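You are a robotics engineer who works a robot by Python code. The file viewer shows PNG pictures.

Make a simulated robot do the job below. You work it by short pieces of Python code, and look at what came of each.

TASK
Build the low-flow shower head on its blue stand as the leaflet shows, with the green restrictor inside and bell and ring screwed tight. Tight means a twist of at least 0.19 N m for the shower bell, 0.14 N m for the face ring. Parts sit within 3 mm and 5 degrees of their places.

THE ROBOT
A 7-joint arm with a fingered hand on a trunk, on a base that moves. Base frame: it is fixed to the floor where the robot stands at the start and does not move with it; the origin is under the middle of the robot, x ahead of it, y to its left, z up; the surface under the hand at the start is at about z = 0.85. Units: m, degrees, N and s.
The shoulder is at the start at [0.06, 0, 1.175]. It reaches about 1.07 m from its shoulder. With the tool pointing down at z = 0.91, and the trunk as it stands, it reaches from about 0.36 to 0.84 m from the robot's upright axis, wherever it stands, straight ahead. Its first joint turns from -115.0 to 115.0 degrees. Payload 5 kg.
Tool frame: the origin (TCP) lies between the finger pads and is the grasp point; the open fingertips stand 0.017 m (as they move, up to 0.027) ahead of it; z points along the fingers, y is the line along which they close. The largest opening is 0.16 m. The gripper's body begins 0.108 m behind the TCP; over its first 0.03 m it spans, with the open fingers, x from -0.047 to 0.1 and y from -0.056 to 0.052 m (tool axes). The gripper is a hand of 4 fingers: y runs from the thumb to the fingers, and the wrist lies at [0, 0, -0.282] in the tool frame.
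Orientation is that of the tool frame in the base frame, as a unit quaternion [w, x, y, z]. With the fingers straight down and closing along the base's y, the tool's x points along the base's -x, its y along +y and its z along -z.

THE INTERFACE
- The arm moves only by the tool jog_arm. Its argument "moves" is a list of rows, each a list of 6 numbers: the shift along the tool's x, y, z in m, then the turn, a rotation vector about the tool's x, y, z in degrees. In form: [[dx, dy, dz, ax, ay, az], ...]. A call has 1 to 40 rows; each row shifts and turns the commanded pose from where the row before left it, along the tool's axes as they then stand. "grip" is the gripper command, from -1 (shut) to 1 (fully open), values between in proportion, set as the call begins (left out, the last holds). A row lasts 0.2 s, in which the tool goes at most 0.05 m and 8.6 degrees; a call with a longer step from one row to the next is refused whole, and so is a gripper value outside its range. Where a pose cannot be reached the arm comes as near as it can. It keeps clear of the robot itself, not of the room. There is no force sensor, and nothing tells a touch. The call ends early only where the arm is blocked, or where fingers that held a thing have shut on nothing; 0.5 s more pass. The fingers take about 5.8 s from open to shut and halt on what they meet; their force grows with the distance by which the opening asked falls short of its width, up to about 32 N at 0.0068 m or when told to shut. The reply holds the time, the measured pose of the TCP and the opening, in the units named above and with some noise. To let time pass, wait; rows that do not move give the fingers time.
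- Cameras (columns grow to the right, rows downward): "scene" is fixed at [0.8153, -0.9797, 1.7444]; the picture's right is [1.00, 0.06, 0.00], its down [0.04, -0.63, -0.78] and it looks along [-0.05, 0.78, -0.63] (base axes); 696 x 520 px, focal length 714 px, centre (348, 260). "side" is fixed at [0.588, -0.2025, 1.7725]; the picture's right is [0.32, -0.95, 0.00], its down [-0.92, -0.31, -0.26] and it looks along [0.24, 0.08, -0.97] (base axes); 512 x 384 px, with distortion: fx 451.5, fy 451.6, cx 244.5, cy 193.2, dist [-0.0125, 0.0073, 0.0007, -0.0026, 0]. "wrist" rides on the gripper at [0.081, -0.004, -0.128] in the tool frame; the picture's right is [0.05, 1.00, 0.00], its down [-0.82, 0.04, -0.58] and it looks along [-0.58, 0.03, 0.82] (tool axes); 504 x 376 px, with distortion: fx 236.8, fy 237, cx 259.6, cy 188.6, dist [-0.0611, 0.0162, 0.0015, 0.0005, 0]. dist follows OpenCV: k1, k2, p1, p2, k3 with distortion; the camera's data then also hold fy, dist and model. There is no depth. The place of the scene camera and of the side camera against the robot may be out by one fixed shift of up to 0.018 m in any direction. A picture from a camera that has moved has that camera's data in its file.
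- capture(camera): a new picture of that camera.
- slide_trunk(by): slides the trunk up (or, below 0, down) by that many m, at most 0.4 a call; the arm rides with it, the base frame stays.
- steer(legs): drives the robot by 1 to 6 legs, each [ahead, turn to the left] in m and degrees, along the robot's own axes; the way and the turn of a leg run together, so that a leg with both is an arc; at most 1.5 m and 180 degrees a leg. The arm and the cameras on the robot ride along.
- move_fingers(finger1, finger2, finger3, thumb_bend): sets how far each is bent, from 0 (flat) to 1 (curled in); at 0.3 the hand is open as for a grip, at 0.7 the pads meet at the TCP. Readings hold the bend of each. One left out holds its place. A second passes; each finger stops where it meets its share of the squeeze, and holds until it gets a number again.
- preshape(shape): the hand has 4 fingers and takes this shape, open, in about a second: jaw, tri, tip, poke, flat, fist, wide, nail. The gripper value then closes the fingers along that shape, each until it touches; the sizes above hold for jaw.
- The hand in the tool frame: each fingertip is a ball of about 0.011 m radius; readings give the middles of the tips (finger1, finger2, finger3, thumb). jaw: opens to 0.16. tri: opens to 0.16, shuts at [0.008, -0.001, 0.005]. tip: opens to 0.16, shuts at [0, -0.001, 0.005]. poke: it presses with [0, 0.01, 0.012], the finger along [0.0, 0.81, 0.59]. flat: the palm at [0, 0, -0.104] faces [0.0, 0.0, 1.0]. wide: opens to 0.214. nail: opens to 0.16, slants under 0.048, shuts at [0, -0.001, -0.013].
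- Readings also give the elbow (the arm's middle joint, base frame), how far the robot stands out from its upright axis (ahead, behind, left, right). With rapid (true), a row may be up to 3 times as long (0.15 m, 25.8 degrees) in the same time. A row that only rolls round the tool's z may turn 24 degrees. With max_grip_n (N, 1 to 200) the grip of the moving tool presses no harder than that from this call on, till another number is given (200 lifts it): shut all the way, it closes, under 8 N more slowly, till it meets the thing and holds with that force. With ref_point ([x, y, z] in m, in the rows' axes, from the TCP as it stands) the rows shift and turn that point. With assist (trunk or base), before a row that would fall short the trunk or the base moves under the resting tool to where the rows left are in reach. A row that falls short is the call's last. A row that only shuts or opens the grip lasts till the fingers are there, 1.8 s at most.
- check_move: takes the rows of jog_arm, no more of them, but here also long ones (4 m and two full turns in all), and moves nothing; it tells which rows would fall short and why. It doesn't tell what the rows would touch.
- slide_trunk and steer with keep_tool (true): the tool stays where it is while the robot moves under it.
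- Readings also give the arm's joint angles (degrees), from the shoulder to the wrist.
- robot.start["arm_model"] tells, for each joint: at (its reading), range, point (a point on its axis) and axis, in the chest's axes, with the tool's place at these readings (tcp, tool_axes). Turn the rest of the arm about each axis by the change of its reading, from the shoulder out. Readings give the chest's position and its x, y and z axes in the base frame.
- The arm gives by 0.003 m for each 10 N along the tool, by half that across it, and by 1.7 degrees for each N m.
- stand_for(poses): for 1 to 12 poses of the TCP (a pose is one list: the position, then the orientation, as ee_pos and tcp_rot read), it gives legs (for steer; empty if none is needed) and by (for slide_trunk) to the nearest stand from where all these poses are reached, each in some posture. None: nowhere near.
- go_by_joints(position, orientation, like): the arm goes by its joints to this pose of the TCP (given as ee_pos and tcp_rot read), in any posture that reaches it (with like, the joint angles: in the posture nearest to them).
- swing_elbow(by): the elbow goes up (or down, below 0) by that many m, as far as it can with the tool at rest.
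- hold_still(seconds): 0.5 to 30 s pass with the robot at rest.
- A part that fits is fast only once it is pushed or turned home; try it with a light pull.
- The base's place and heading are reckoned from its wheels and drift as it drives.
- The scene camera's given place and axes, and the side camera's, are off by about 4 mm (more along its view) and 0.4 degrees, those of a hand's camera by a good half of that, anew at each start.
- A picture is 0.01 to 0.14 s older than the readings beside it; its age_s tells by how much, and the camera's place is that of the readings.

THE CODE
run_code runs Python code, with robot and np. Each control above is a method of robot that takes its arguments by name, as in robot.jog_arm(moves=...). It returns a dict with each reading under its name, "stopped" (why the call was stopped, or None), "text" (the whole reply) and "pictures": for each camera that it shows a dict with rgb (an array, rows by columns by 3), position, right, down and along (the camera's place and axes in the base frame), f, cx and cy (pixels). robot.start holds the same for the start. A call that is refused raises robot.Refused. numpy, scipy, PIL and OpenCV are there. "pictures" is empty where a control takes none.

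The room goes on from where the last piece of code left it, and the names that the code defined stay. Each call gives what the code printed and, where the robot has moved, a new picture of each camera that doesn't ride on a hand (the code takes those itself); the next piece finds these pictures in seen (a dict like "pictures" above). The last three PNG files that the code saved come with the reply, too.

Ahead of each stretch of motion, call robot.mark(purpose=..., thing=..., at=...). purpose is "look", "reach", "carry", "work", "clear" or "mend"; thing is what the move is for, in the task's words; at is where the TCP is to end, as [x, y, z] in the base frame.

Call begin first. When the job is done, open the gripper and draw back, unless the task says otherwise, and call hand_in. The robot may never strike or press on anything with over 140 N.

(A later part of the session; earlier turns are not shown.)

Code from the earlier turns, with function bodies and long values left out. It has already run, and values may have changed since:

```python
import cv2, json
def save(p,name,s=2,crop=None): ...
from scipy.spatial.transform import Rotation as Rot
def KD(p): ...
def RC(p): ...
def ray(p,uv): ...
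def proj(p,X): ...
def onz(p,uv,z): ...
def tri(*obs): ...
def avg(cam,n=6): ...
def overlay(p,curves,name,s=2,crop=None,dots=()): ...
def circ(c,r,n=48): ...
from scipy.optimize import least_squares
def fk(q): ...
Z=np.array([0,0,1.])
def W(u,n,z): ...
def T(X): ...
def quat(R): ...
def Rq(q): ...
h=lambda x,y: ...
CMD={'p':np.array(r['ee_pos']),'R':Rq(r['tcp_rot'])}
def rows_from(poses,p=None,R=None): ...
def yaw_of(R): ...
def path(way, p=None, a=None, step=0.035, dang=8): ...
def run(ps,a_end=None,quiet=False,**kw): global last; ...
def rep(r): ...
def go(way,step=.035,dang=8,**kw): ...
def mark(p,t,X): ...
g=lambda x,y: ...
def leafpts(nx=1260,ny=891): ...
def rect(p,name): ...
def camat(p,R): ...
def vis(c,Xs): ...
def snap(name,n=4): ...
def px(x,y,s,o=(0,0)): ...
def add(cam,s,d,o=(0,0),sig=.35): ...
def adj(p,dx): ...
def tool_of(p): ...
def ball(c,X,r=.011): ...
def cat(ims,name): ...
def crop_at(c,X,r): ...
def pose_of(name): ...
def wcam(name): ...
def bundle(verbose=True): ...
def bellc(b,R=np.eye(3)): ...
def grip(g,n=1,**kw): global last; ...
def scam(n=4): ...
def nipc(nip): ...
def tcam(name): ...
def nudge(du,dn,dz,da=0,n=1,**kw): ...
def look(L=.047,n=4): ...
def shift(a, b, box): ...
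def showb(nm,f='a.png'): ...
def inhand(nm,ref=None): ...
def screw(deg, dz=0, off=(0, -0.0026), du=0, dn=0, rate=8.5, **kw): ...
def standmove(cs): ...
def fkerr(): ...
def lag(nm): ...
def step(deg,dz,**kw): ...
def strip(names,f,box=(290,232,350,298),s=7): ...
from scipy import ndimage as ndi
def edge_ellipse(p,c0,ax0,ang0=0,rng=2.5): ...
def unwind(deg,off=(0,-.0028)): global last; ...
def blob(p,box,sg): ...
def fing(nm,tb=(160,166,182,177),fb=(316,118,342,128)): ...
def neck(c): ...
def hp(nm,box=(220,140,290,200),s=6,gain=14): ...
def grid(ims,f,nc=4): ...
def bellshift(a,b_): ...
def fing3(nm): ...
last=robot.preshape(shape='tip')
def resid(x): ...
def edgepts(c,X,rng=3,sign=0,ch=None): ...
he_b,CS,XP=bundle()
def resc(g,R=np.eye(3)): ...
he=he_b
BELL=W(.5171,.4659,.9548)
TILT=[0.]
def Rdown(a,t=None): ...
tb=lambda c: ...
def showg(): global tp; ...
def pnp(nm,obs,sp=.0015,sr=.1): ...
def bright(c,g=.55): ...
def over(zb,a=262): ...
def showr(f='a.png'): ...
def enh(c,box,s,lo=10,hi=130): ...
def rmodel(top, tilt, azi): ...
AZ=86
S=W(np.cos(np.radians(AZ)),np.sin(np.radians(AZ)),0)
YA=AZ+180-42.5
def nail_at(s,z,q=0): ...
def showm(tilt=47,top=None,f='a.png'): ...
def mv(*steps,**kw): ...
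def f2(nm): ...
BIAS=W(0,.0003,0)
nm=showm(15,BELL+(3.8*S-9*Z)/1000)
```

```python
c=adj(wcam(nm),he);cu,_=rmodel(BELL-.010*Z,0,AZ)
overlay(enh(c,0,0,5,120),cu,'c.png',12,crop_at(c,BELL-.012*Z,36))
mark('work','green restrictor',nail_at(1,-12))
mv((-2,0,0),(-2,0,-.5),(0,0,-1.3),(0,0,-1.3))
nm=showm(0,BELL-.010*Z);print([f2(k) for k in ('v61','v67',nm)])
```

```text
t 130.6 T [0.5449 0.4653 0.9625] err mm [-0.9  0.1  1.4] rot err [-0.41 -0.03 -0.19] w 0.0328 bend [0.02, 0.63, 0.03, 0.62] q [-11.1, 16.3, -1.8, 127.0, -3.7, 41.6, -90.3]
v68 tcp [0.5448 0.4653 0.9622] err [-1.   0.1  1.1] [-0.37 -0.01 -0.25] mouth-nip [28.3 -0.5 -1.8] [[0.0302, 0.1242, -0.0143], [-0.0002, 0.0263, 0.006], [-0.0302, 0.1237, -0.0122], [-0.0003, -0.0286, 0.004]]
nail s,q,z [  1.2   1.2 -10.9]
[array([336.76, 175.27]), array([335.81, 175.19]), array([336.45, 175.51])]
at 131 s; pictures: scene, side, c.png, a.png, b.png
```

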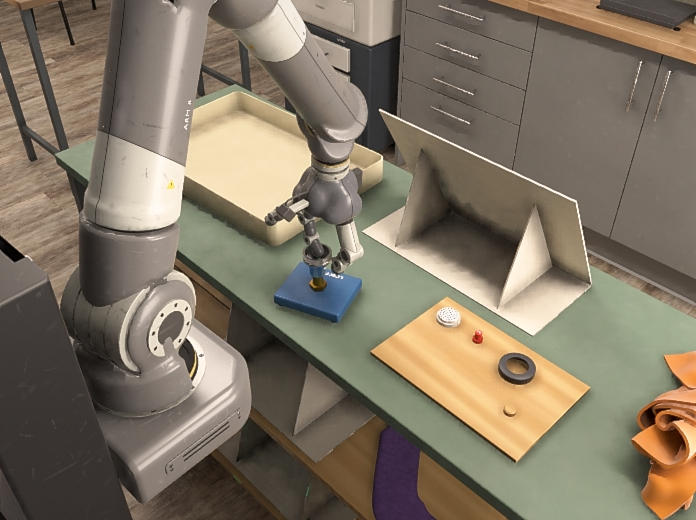

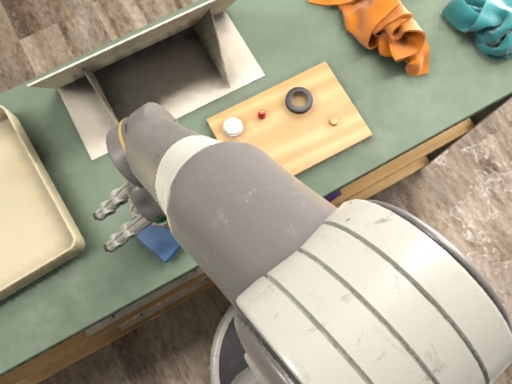

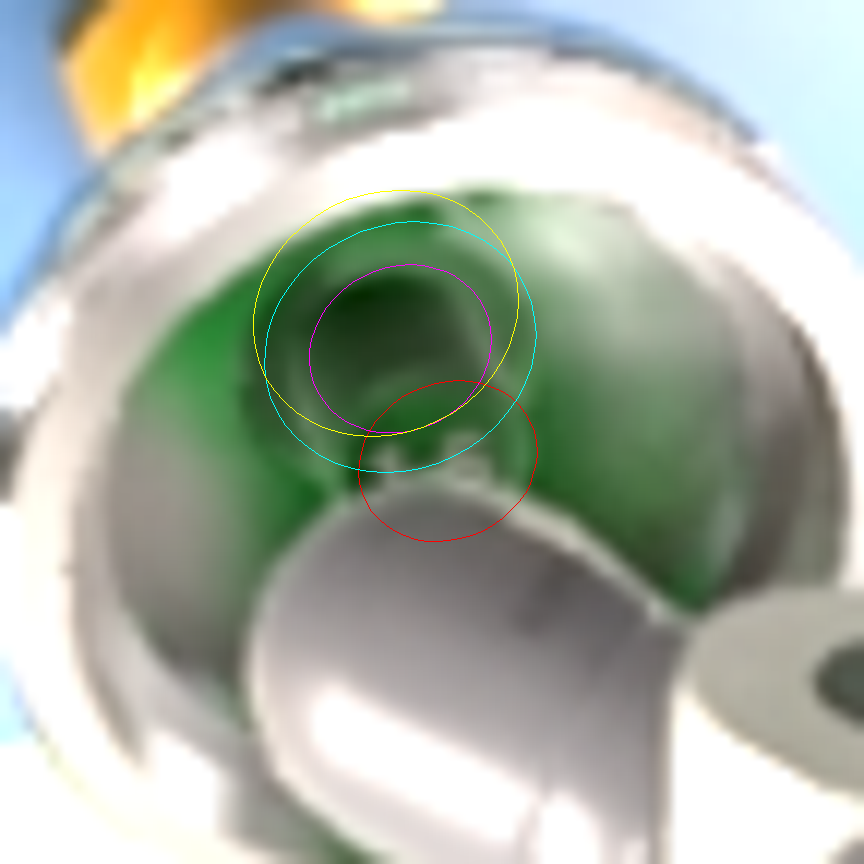

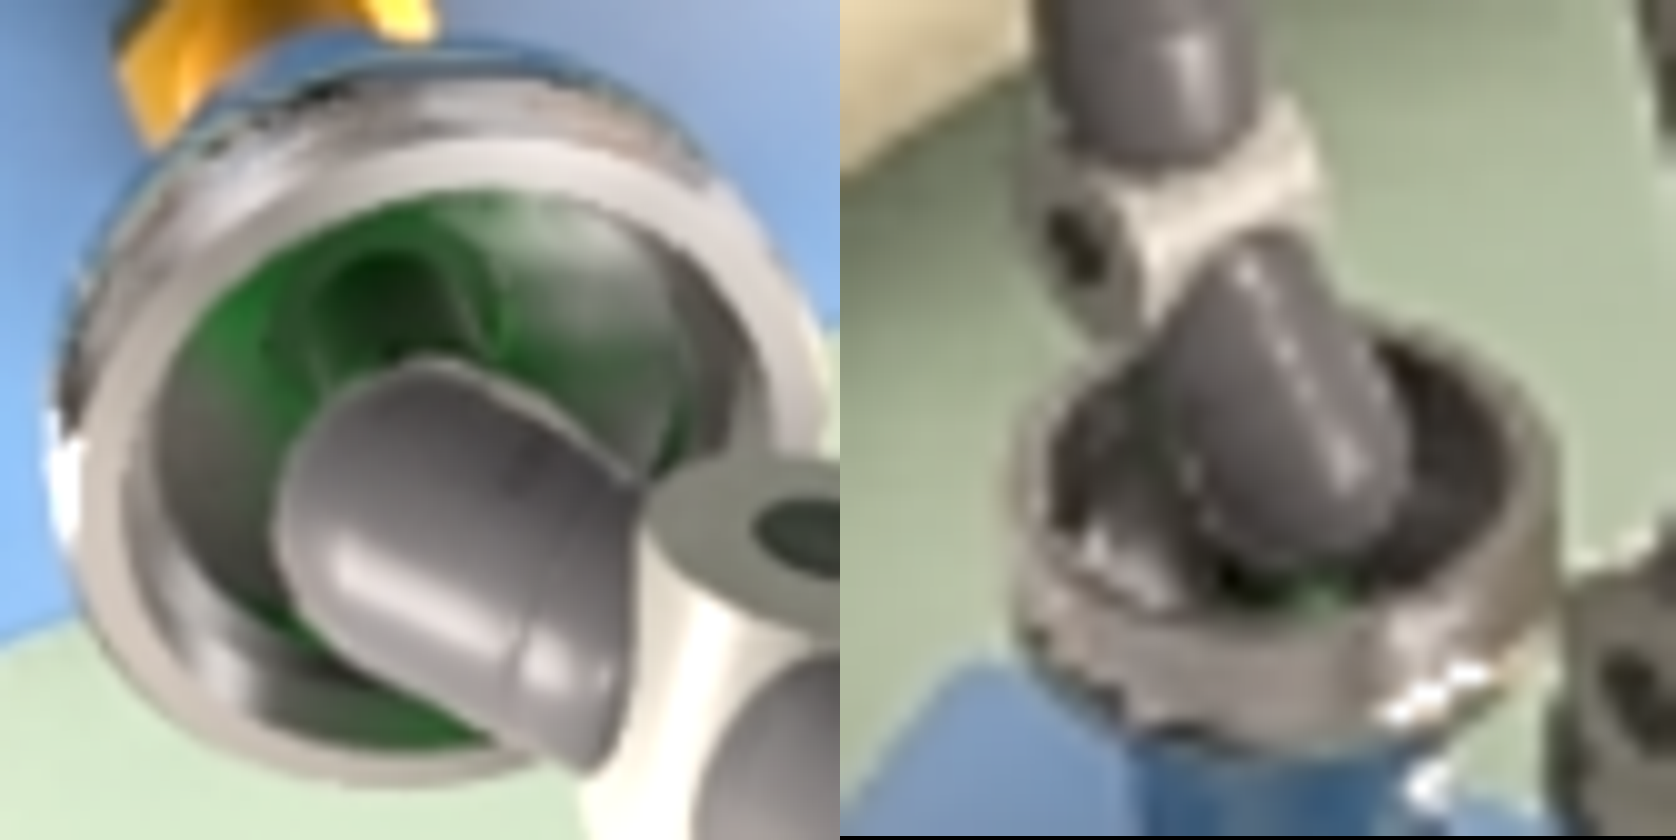

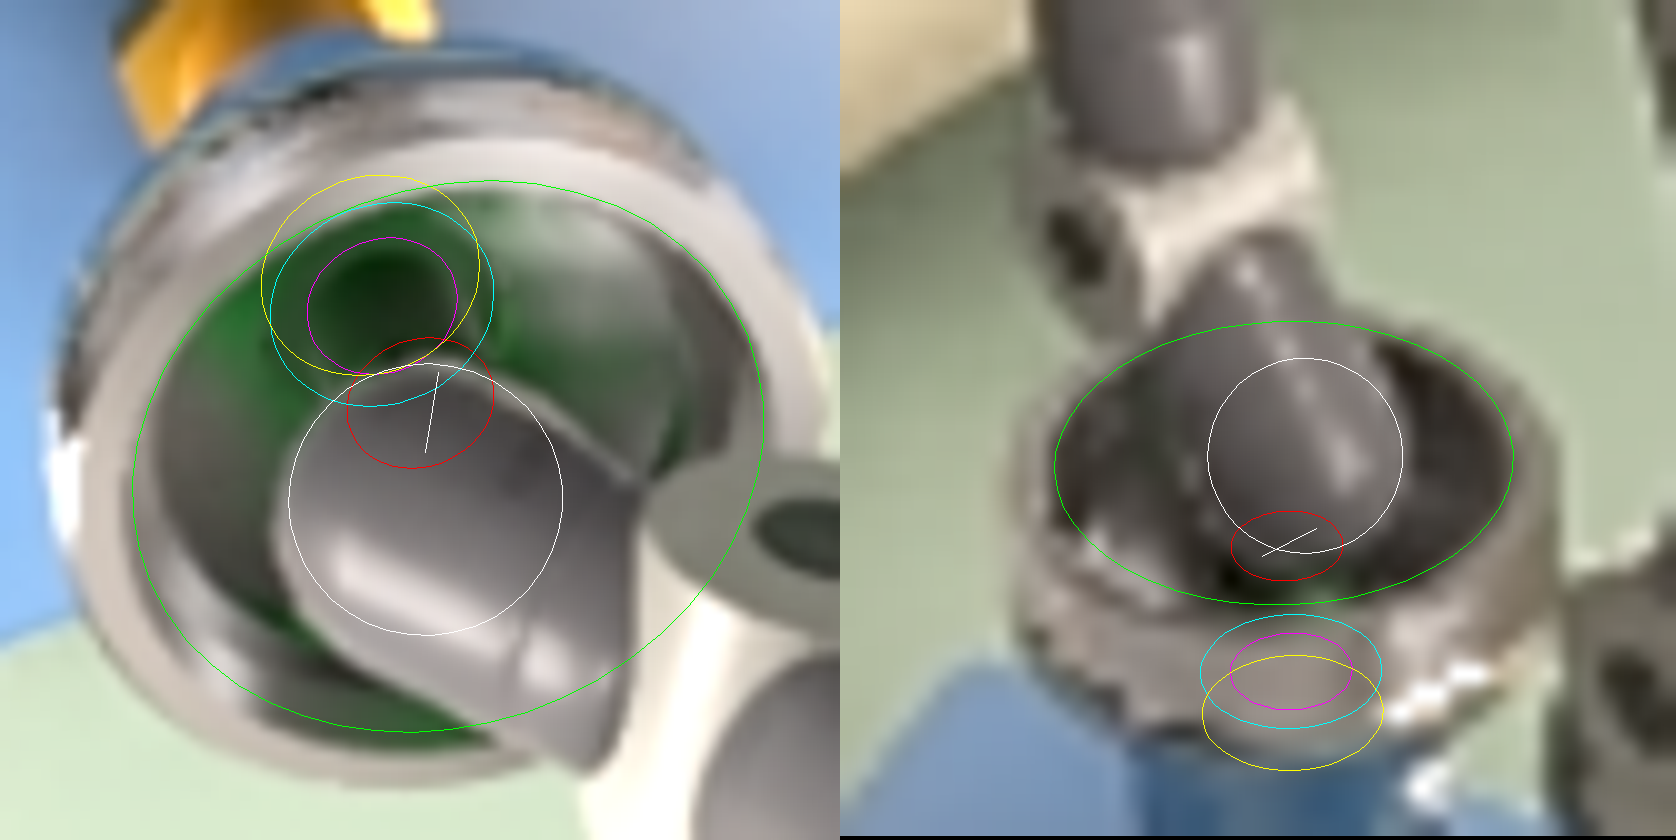

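```python
PL=XP['plate'].copy();RI=XP['ring'].copy()
def platec(g,R=np.eye(3)):
    f=lambda dz,r:g+circ([0,0,dz],r)@R.T
    return [(f(0,.0168),'red'),(f(-.005,.0205),'cyan'),(f(-.0105,.0205),'blue')]
def ringc(g,R=np.eye(3)):
    f=lambda dz,r:g+circ([0,0,dz],r)@R.T
    return [(f(0,.0182),'red'),(f(-.001,.0295),'cyan'),(f(-.014,.0295),'yellow')]
CV={k:adj(wcam(k),he) for k in ('v50','v6')};CV.update(CS)
cat([overlay(CV[k],platec(PL),None,270/r_,crop_at(CV[k],PL-.006*Z,r_)) for k,r_ in (('v48',18),('v49',27),('sc',18))],'a.png')
cat([overlay(CV[k],[],None,270/r_,crop_at(CV[k],PL-.006*Z,r_)) for k,r_ in (('v48',18),('v49',27),('sc',18))],'b.png')
cat([overlay(bright(CV[k],.7),ringc(RI),None,270/r_,crop_at(CV[k],RI-.006*Z,r_)) for k,r_ in (('v48',18),('v49',30),('sc',22.5))],'c.png')
```

```text
at 131 s; pictures: a.png, b.png, c.png
```

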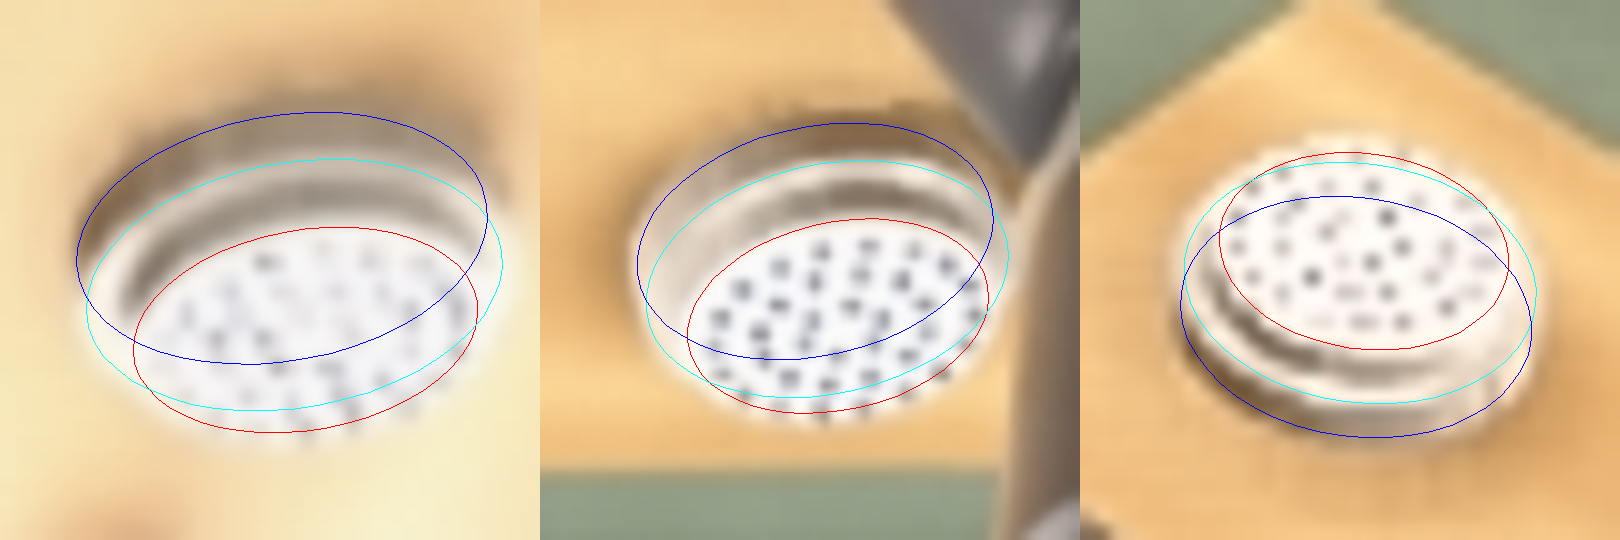

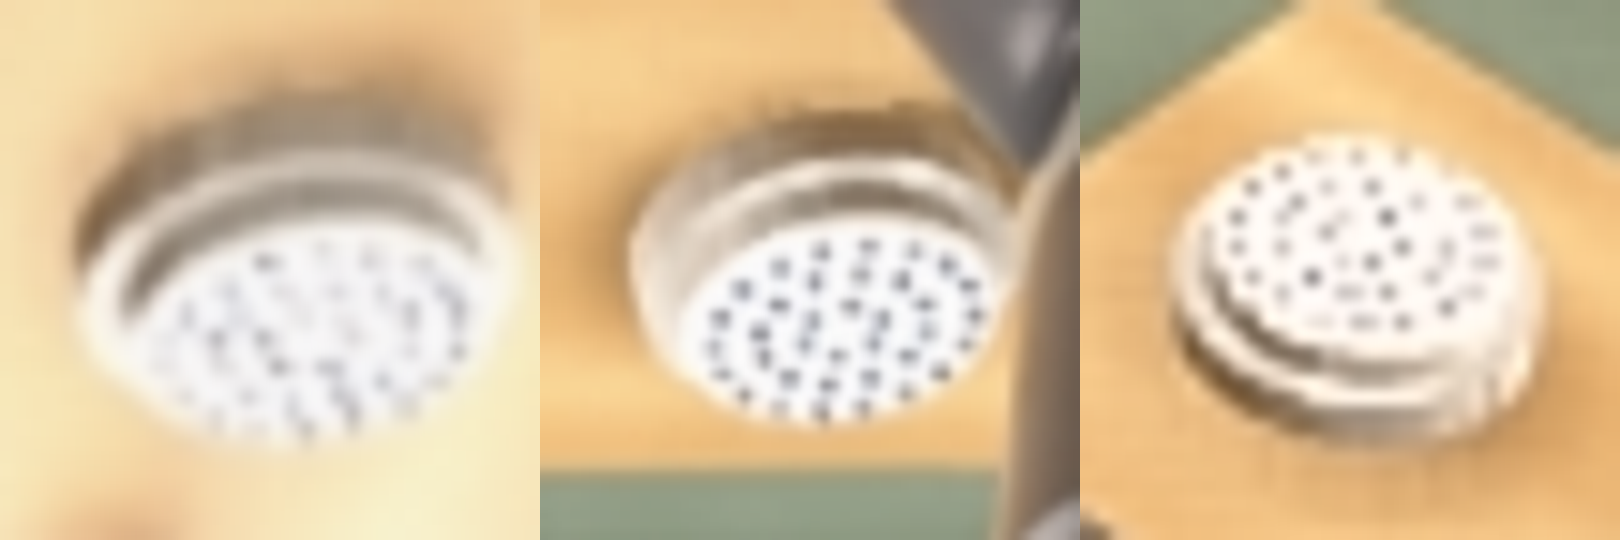

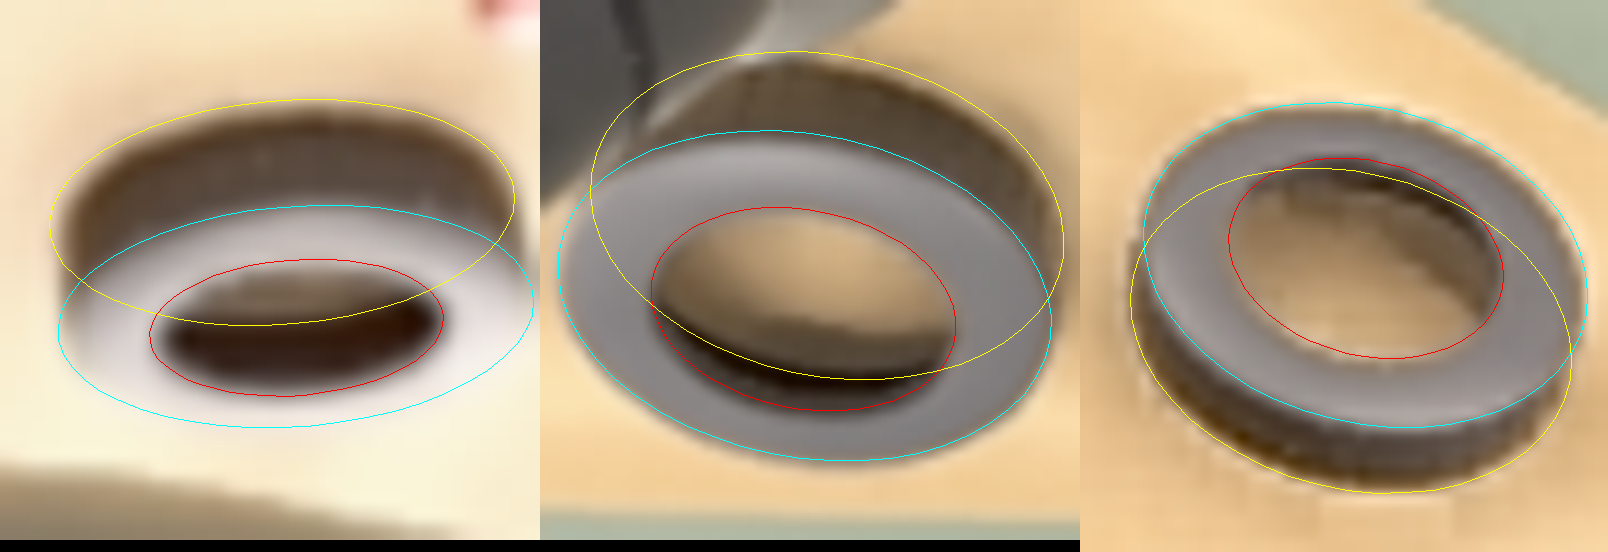

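```python
PL=W(.7294,.5817,.8718)
def platec(g,R=np.eye(3)):
    f=lambda dz,r:g+circ([0,0,dz],r)@R.T
    return [(f(0,.0175),'red'),(f(-.0063,.0207),'cyan'),(f(-.0143,.0207),'blue')]
mark('reach','spray plate',W(.7294,.5817,.8804))
go([(CMD['p']+W(0,0,.012),YA,.006),(CMD['p']+W(.002,.004,.045),YA,.017)],grip=-.31)
nm=look();c=adj(wcam(nm),he);cu,_=rmodel(BELL-.010*Z,0,AZ)
cat([overlay(enh(c,0,0,5,170),k,None,11,crop_at(c,BELL-.012*Z,36)) for k in ([],cu)],'c.png')
TILT[0]=-1.7
go([(W(.68,.56,.995),225,.028),(W(.7292,.5817,.917),225,.02)])
nm=look();c=adj(wcam(nm),he);cs=scam()
cat([overlay(c,platec(PL),None,10,crop_at(c,PL-.005*Z,40),[(PL,'red')]),overlay(cs,platec(PL),None,10,crop_at(cs,PL+.01*Z,40))],'a.png')
cd=dict(CS['sd']);cd['rgb']=avg('side',6)['rgb']
cat([overlay(cs,cu[:1],None,20,crop_at(cs,BELL,20)),overlay(cd,cu[:1],None,20,crop_at(cd,BELL,20))],'b.png')
```

```text
t 131.9 T [0.5468 0.469  1.0049] err mm [-1.  -0.2 -1.2] rot err [-0.15 -0.06 -0.19] w 0.0543 bend [0.02, 0.56, 0.03, 0.56] q [-11.0, 11.8, -2.1, 124.8, -7.3, 49.5, -91.4]
v69 tcp [0.5468 0.4692 1.0051] err [-1.1 -0.  -1. ] [-0.2  -0.01 -0.17] mouth-nip [30.3  3.4 41.1] [[0.0302, 0.1242, -0.0143], [-0.0002, 0.0379, 0.0076], [-0.0302, 0.1237, -0.0122], [-0.0002, -0.0398, 0.0038]]
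t 134.6 T [0.7298 0.5831 0.9179] err mm [0.6 1.4 0.9] rot err [-0.05  0.02  0.18] w 0.0539 bend [0.02, 0.56, 0.03, 0.56] q [7.1, 33.7, -6.4, 106.5, -4.2, 47.1, -115.3]
v70 tcp [0.7293 0.5831 0.9179] err [0.1 1.4 0.9] [-0.02  0.03  0.16] mouth-nip [214.4 117.2 -46.1] [[0.0302, 0.1242, -0.0143], [-0.0002, 0.0379, 0.0076], [-0.0302, 0.1237, -0.0122], [-0.0002, -0.0398, 0.0038]]
at 135 s; pictures: scene, side, c.png, a.png, b.png
```

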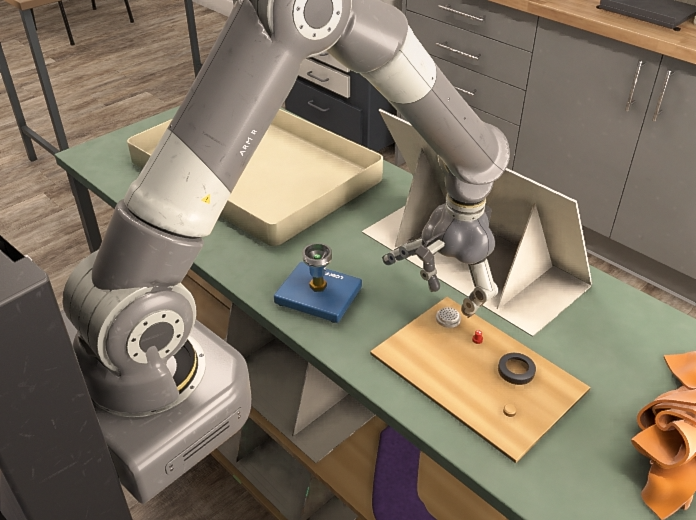

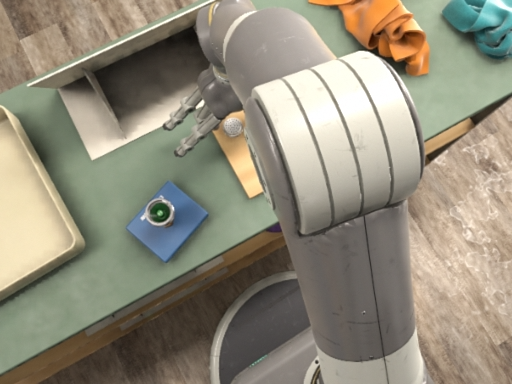

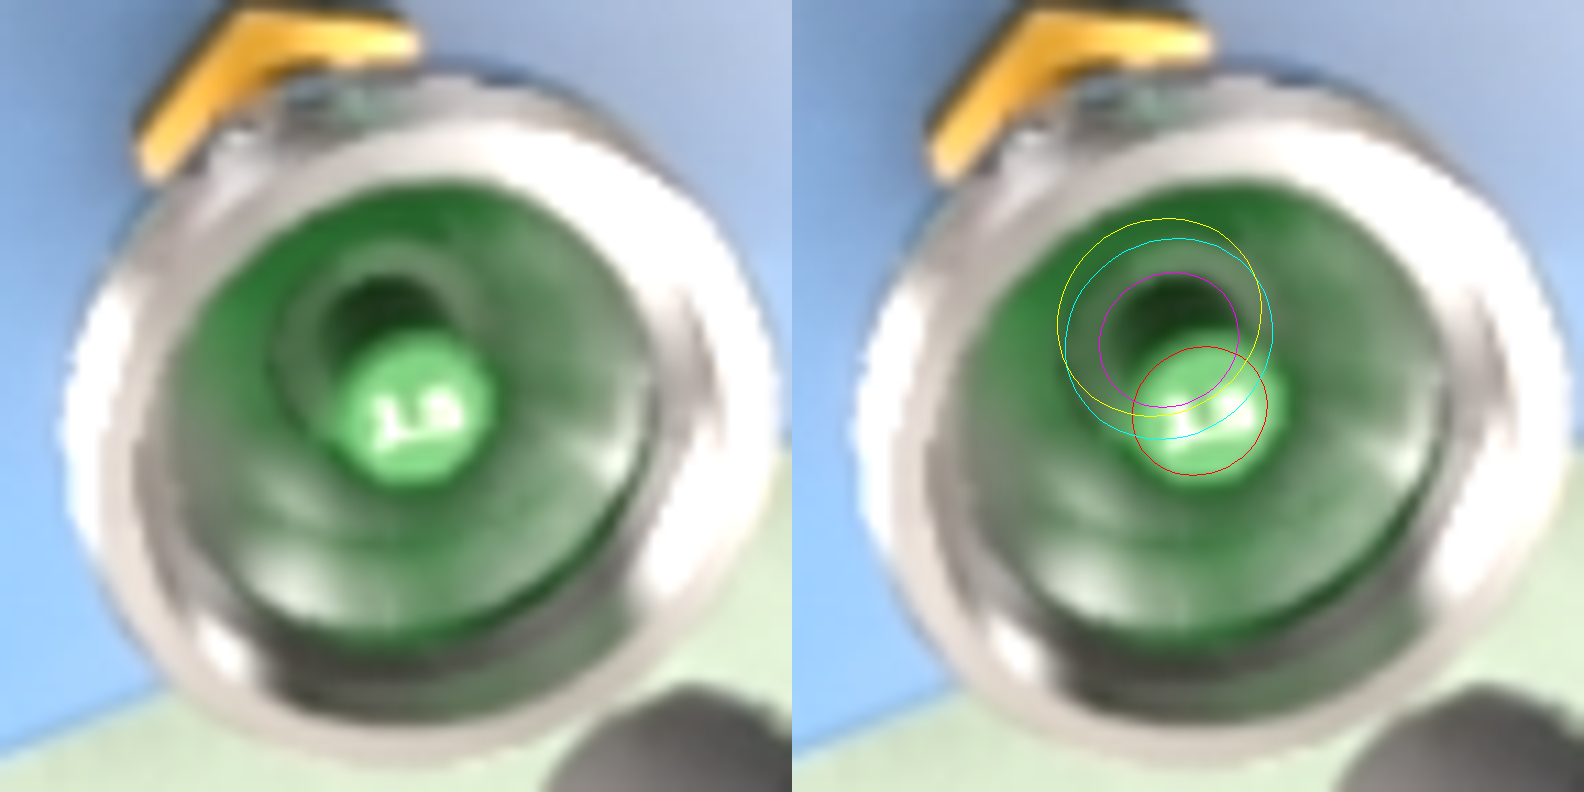

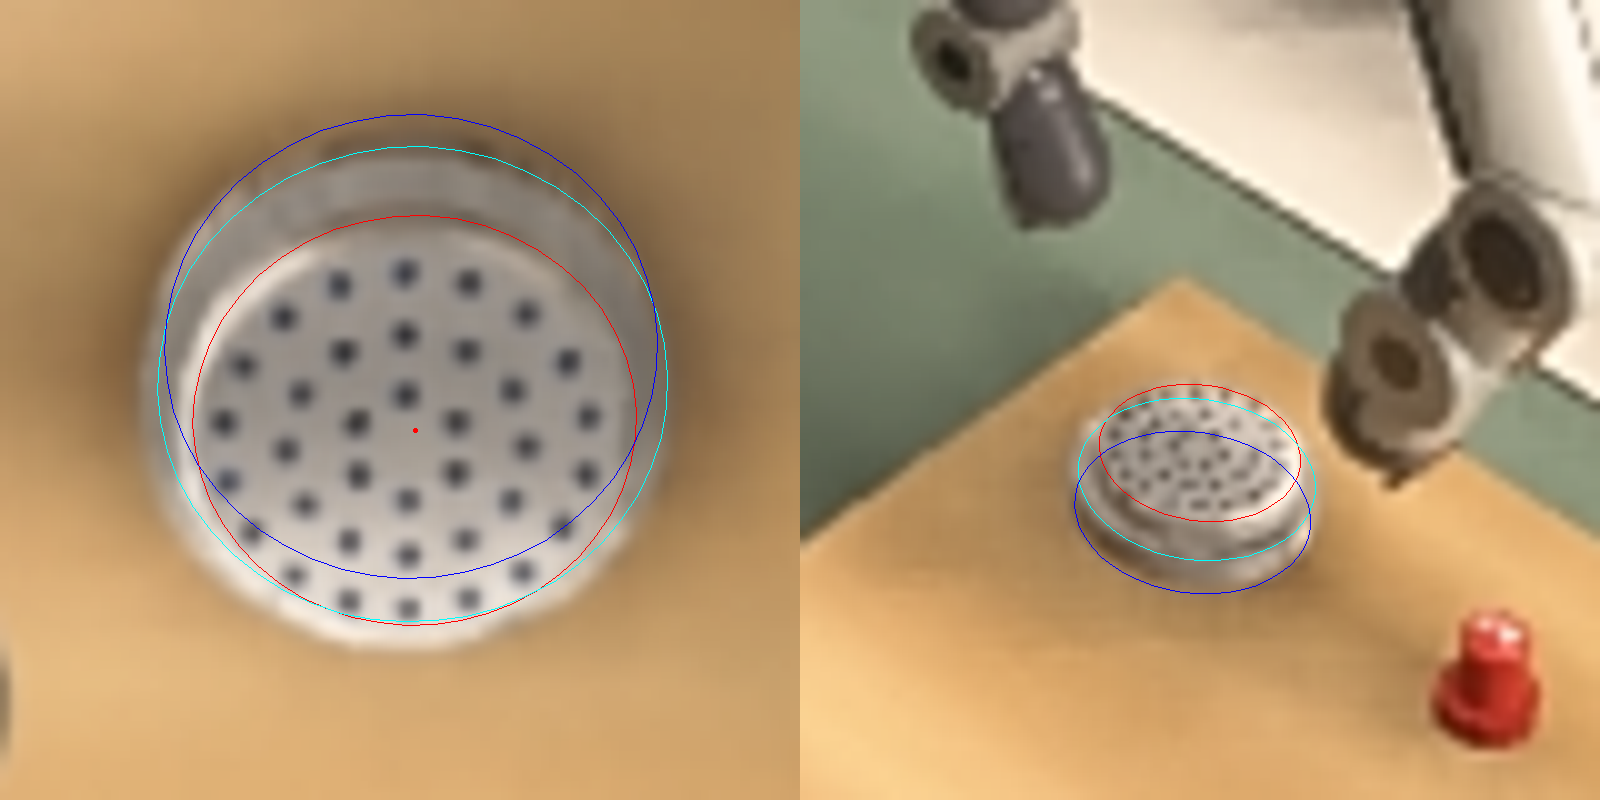

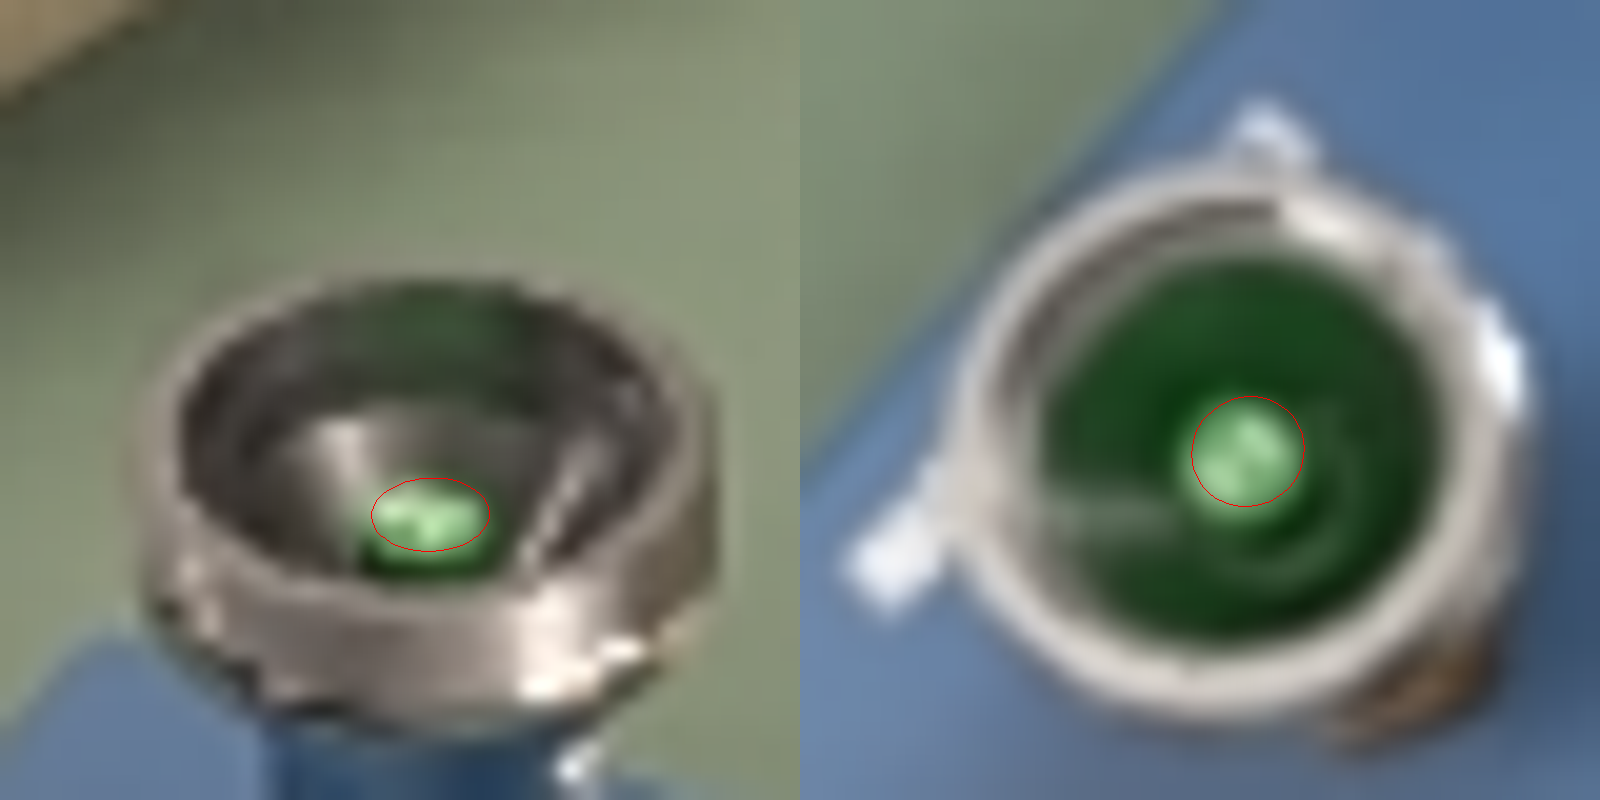

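```python
PL=W(.730,.5828,.8723)
def dots(c,P,rad=.0165):
    G_=c['rgb'].mean(2);D=ndi.gaussian_filter(G_,2.2)-ndi.gaussian_filter(G_,.9)
    m=np.zeros(G_.shape,np.uint8);cv2.fillPoly(m,[np.round(proj(c,circ(P,rad))).astype(np.int32)],1)
    pk=(D==ndi.maximum_filter(D,5))&(m>0);v=D[pk];thr=.5*np.sort(v)[-20];ys,xs=np.nonzero(pk&(D>thr));out=[]
    for y,x in zip(ys,xs):
        w=np.clip(D[y-2:y+3,x-2:x+3],0,None);yy,xx=np.mgrid[-2:3,-2:3];out.append([x+(w*xx).sum()/w.sum(),y+(w*yy).sum()/w.sum()])
    return np.array(out)
def plate_from(c,P):
    for i in range(2):
        uv=dots(c,P);X=np.array([onz(c,q,P[2]) for q in uv]);P=X.mean(0)
    return P,len(uv),np.sort(np.linalg.norm(X-P,axis=1))
P1,n1,r1=plate_from(c,PL);print(T(P1),n1,r1.mean())
nudge(.2,.3,-36,n=4)
def showp():
    nm=look();c=adj(wcam(nm),he);p,R=pose_of(nm);cs=scam()
    P1,n1,r1=plate_from(c,PL);print('plate',T(P1),n1,r1.mean(),'in tool',R.T@(P1-p))
    tp=[p+R@np.array([0,last['fingertips'][i][1],z]) for i,z in ((1,.0075),(3,.0055))];print('tips z',tp[0][2],tp[1][2])
    tb=lambda c:[(ball(c,tp[0],.0095),'lime'),(ball(c,tp[1],.0115),'lime'),(np.array(tp),'lime')]
    cat([overlay(c,platec(P1)+tb(c),None,5,crop_at(c,PL,85)),overlay(cs,platec(PL)+tb(cs),None,10,crop_at(cs,PL,42))],'a.png');return nm
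nm=showp()
```

```text
[0.7301 0.583  0.8723] 36 0.011155389149417709
t 135.9 T [0.7284 0.5823 0.8825] err mm [-1.   0.3  1.5] rot err [-0.05  0.02  0.18] w 0.0539 bend [0.02, 0.56, 0.03, 0.56] q [7.8, 37.6, -5.5, 106.6, -2.5, 42.4, -114.3]
v71 tcp [0.7289 0.5821 0.8818] err [-0.5  0.1  0.8] [-0.05  0.02  0.22] mouth-nip [213.9 116.2 -82.2] [[0.0302, 0.1242, -0.0143], [-0.0002, 0.0379, 0.0076], [-0.0302, 0.1237, -0.0122], [-0.0002, -0.0398, 0.0038]]
plate [0.7294 0.5823 0.8723] 36 0.01119385245751624 in tool [-0.0002 -0.0008  0.0095]
tips z 0.875431800080197 0.8750574345773012
at 136 s; pictures: scene, side, a.png
```

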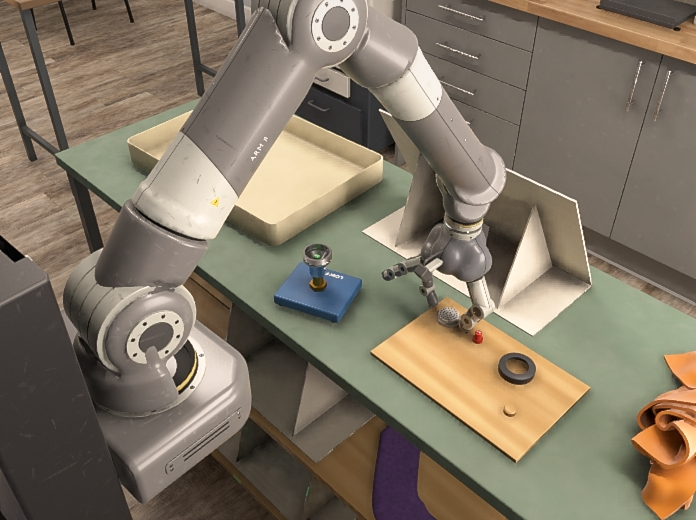

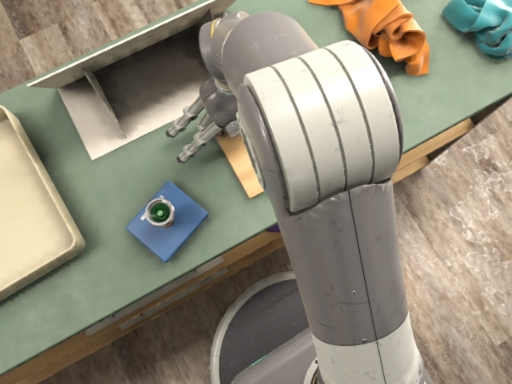

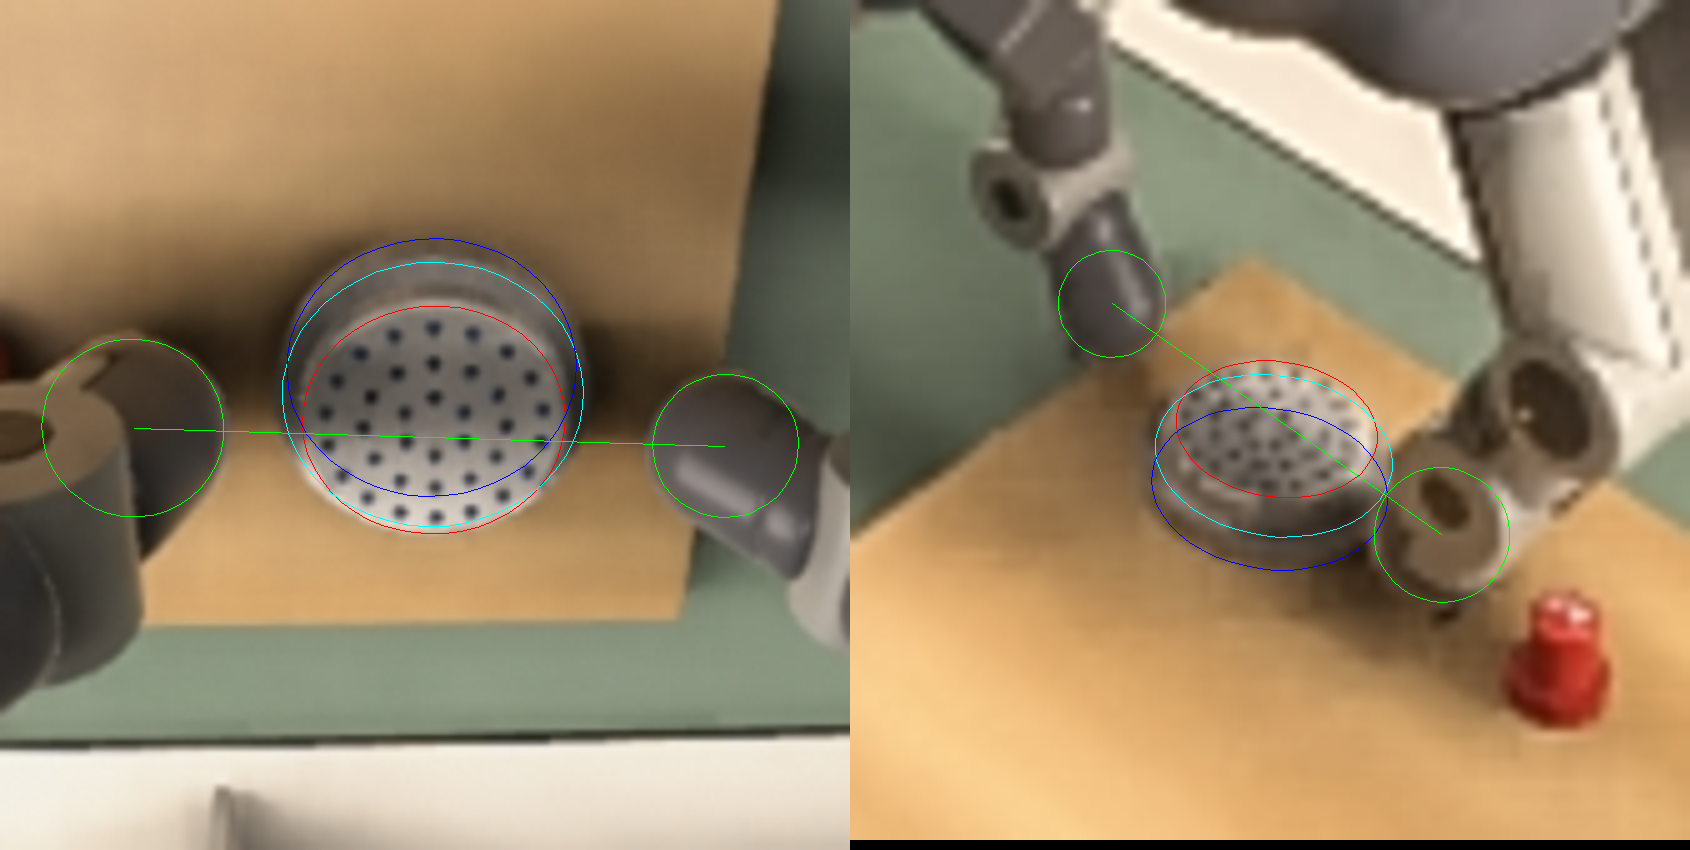

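```python
run([(CMD['p']-.0009*Z,CMD['R'])]*7,grip=-1,max_grip_n=6)
nm=showp()
```

```text
t 138.3 T [0.7294 0.5834 0.8796] err mm [-0.   1.4 -0.5] rot err [-0.05  0.02  0.18] w 0.0308 bend [0.2, 0.63, 0.11, 0.62] q [7.8, 37.7, -5.5, 106.6, -2.5, 42.2, -114.3]
v72 tcp [0.7294 0.5827 0.8795] err [-0.   0.7 -0.6] [0.03 0.03 0.19] mouth-nip [214.5 116.8 -84.5] [[0.0304, 0.1035, 0.0003], [0.0004, 0.0246, 0.0065], [-0.0295, 0.1118, -0.0046], [0.0002, -0.0292, 0.0047]]
plate [0.7299 0.5819 0.8723] 36 0.011099047974013766 in tool [ 0.0008 -0.0008  0.0072]
tips z 0.872710516810313 0.8731459120891396
at 138 s; pictures: scene, side, a.png
```

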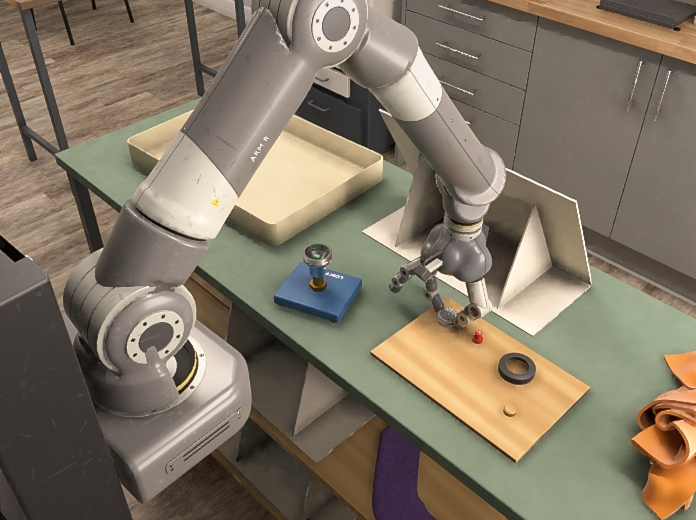

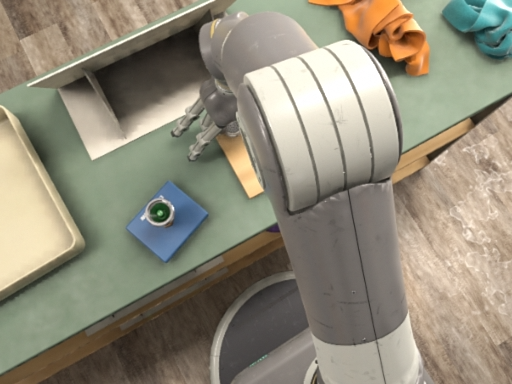

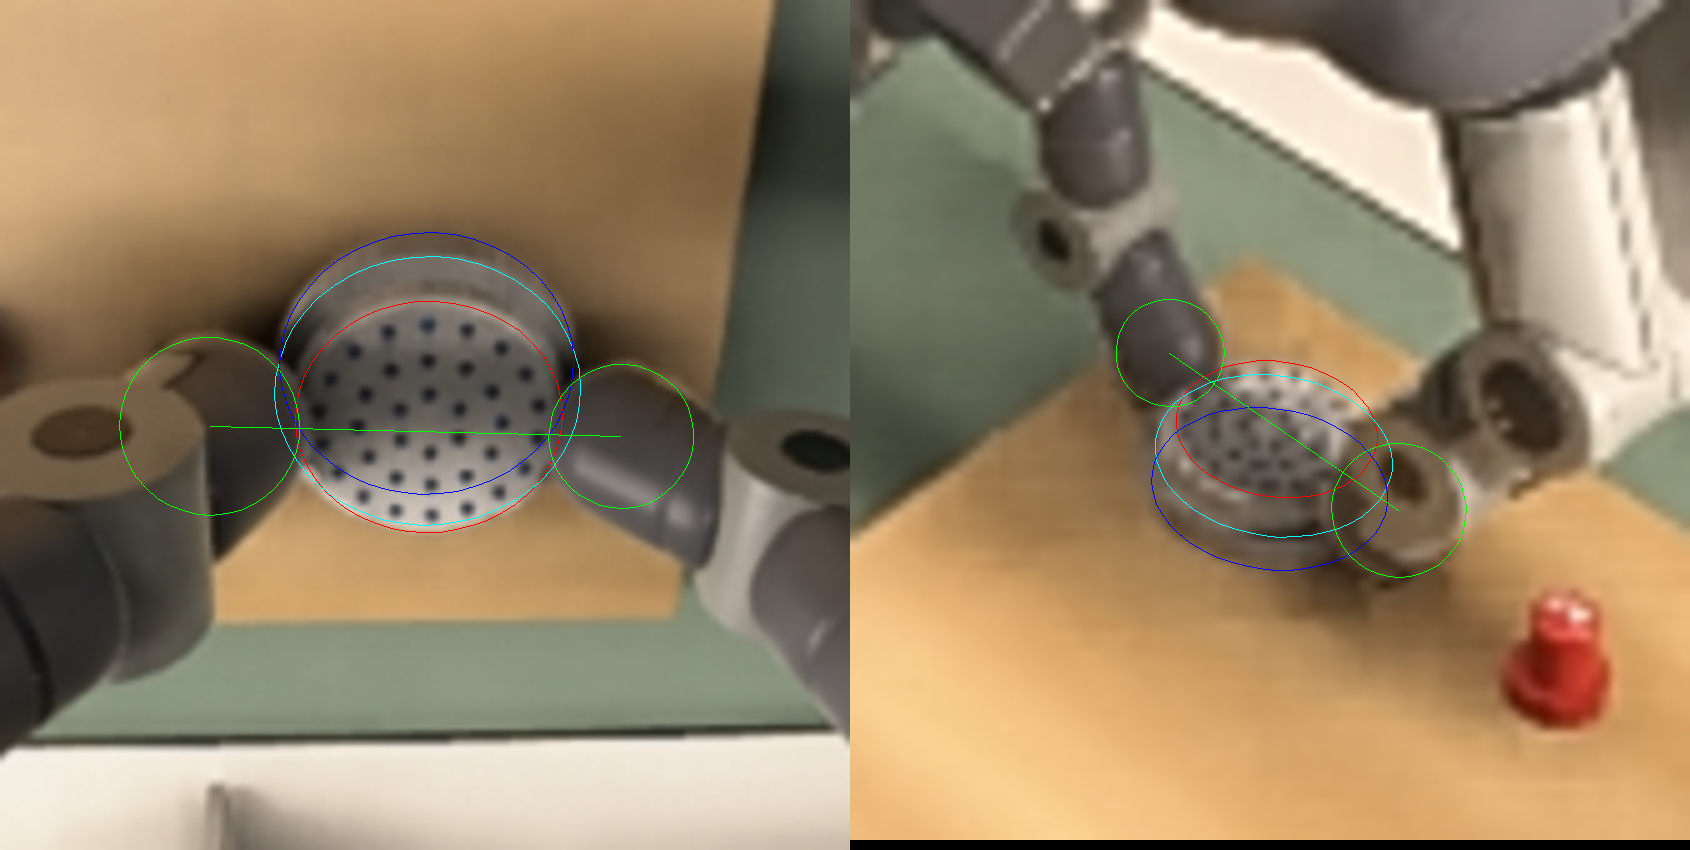

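```python
c72=adj(wcam('v72'),he);p72,R72=pose_of('v72');P72,_,_=plate_from(c72,PL)
uv72=dots(c72,P72);MOD=np.array([onz(c72,q,P72[2]) for q in uv72])-P72
pt0=R72.T@(P72-p72);MODt=MOD@R72;n0=R72.T@Z
def plate_inhand(nm):
    c=tcam(nm);cw=dict(c72);cw['rgb']=c['rgb'];uv=dots(cw,P72);x=np.zeros(6)
    f=lambda x:proj(c,pt0+x[:3]+Rot.from_rotvec(x[3:]).apply(MODt))
    for it in range(3):
        pr=f(x)+(uv.mean(0)-f(x).mean(0) if it==0 else 0);j=np.linalg.norm(pr[:,None]-uv[None],axis=2).argmin(1)
        s=least_squares(lambda x:(f(x)-uv[j]).ravel(),x,x_scale=.001,loss='soft_l1',f_scale=.3);x=s.x
    p,R=pose_of(nm);nn=R@Rot.from_rotvec(x[3:]).apply(n0)
    print('dots',len(uv),'rms',round(np.std(s.fun),2),'top in tool',1000*(pt0+x[:3]),'turn',np.degrees(x[3:]),'world tilt (u,n) deg',np.degrees(T(nn)[:2]))
    return pt0+x[:3],Rot.from_rotvec(x[3:]).apply(n0)
mark('carry','spray plate',W(.5171,.4659,.97))
nudge(0,0,24,n=3)
nm=look();pt,pn=plate_inhand(nm);cs=scam();p,R=pose_of(nm)
cat([overlay(tcam(nm),[],None,5,crop_at(tcam(nm),pt,85)),overlay(cs,platec(p+R@pt),None,10,crop_at(cs,p,42))],'a.png')
```

```text
STOPPED t: 139.4
ee_pos: [0.9313, -0.0633, 0.9028]
tcp_rot: [-0.006, -0.381, 0.924, 0.014]
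width: 0.0159
shape: tip
bend: [0.03, 0.67, 0.02, 0.65]
fingertips: [[0.0296, 0.1241, -0.0148], [-0.0007, 0.0161, 0.0058], [-0.03, 0.1238, -0.0137], [0.0, -0.022, 0.0039]]
joint angles: [7.7, 35.1, -5.7, 106.7, -3.8, 45.1, -114.6]
elbow: [0.711, -0.2243, 1.469]
joints allow a turn about the tool's z of: [360.0, -90.0]
trunk travel left (down, up): [-0.784, 0.206]
robot x, y, heading: [0.4817, -0.4374, 50.7]
stands out: [0.64, 0.302, 0.345, 0.345]
chest position: [0.4828, -0.4422, 1.1747]
chest axes: [[0.6364, 0.7713, -0.0003], [-0.7713, 0.6364, 0.0], [0.0002, 0.0002, 1.0]]
stopped in row 3: the held thing left the tool; the commanded pose is now the measured one
t 139.4 T [0.7294 0.5825 0.9028] err mm [-0.   0.5 -1.3] rot err [-0.05  0.02  0.18] w 0.0159 bend [0.03, 0.67, 0.02, 0.65] q [7.7, 35.1, -5.7, 106.7, -3.8, 45.1, -114.6]
v73 tcp [0.7302 0.5826 0.9029] err [ 0.8  0.6 -1.2] [-0.04 -0.01  0.18] mouth-nip [215.3 116.7 -61. ] [[0.0296, 0.1241, -0.0148], [-0.0007, 0.0161, 0.0058], [-0.03, 0.1238, -0.0137], [0.0, -0.022, 0.0039]]
dots 24 rms 2.23 top in tool [-13.1327  -1.0173  40.8713] turn [ 3.917  15.5575  0.5663] world tilt (u,n) deg [-3.0608 15.4891]
at 140 s; pictures: scene, side, a.png
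```

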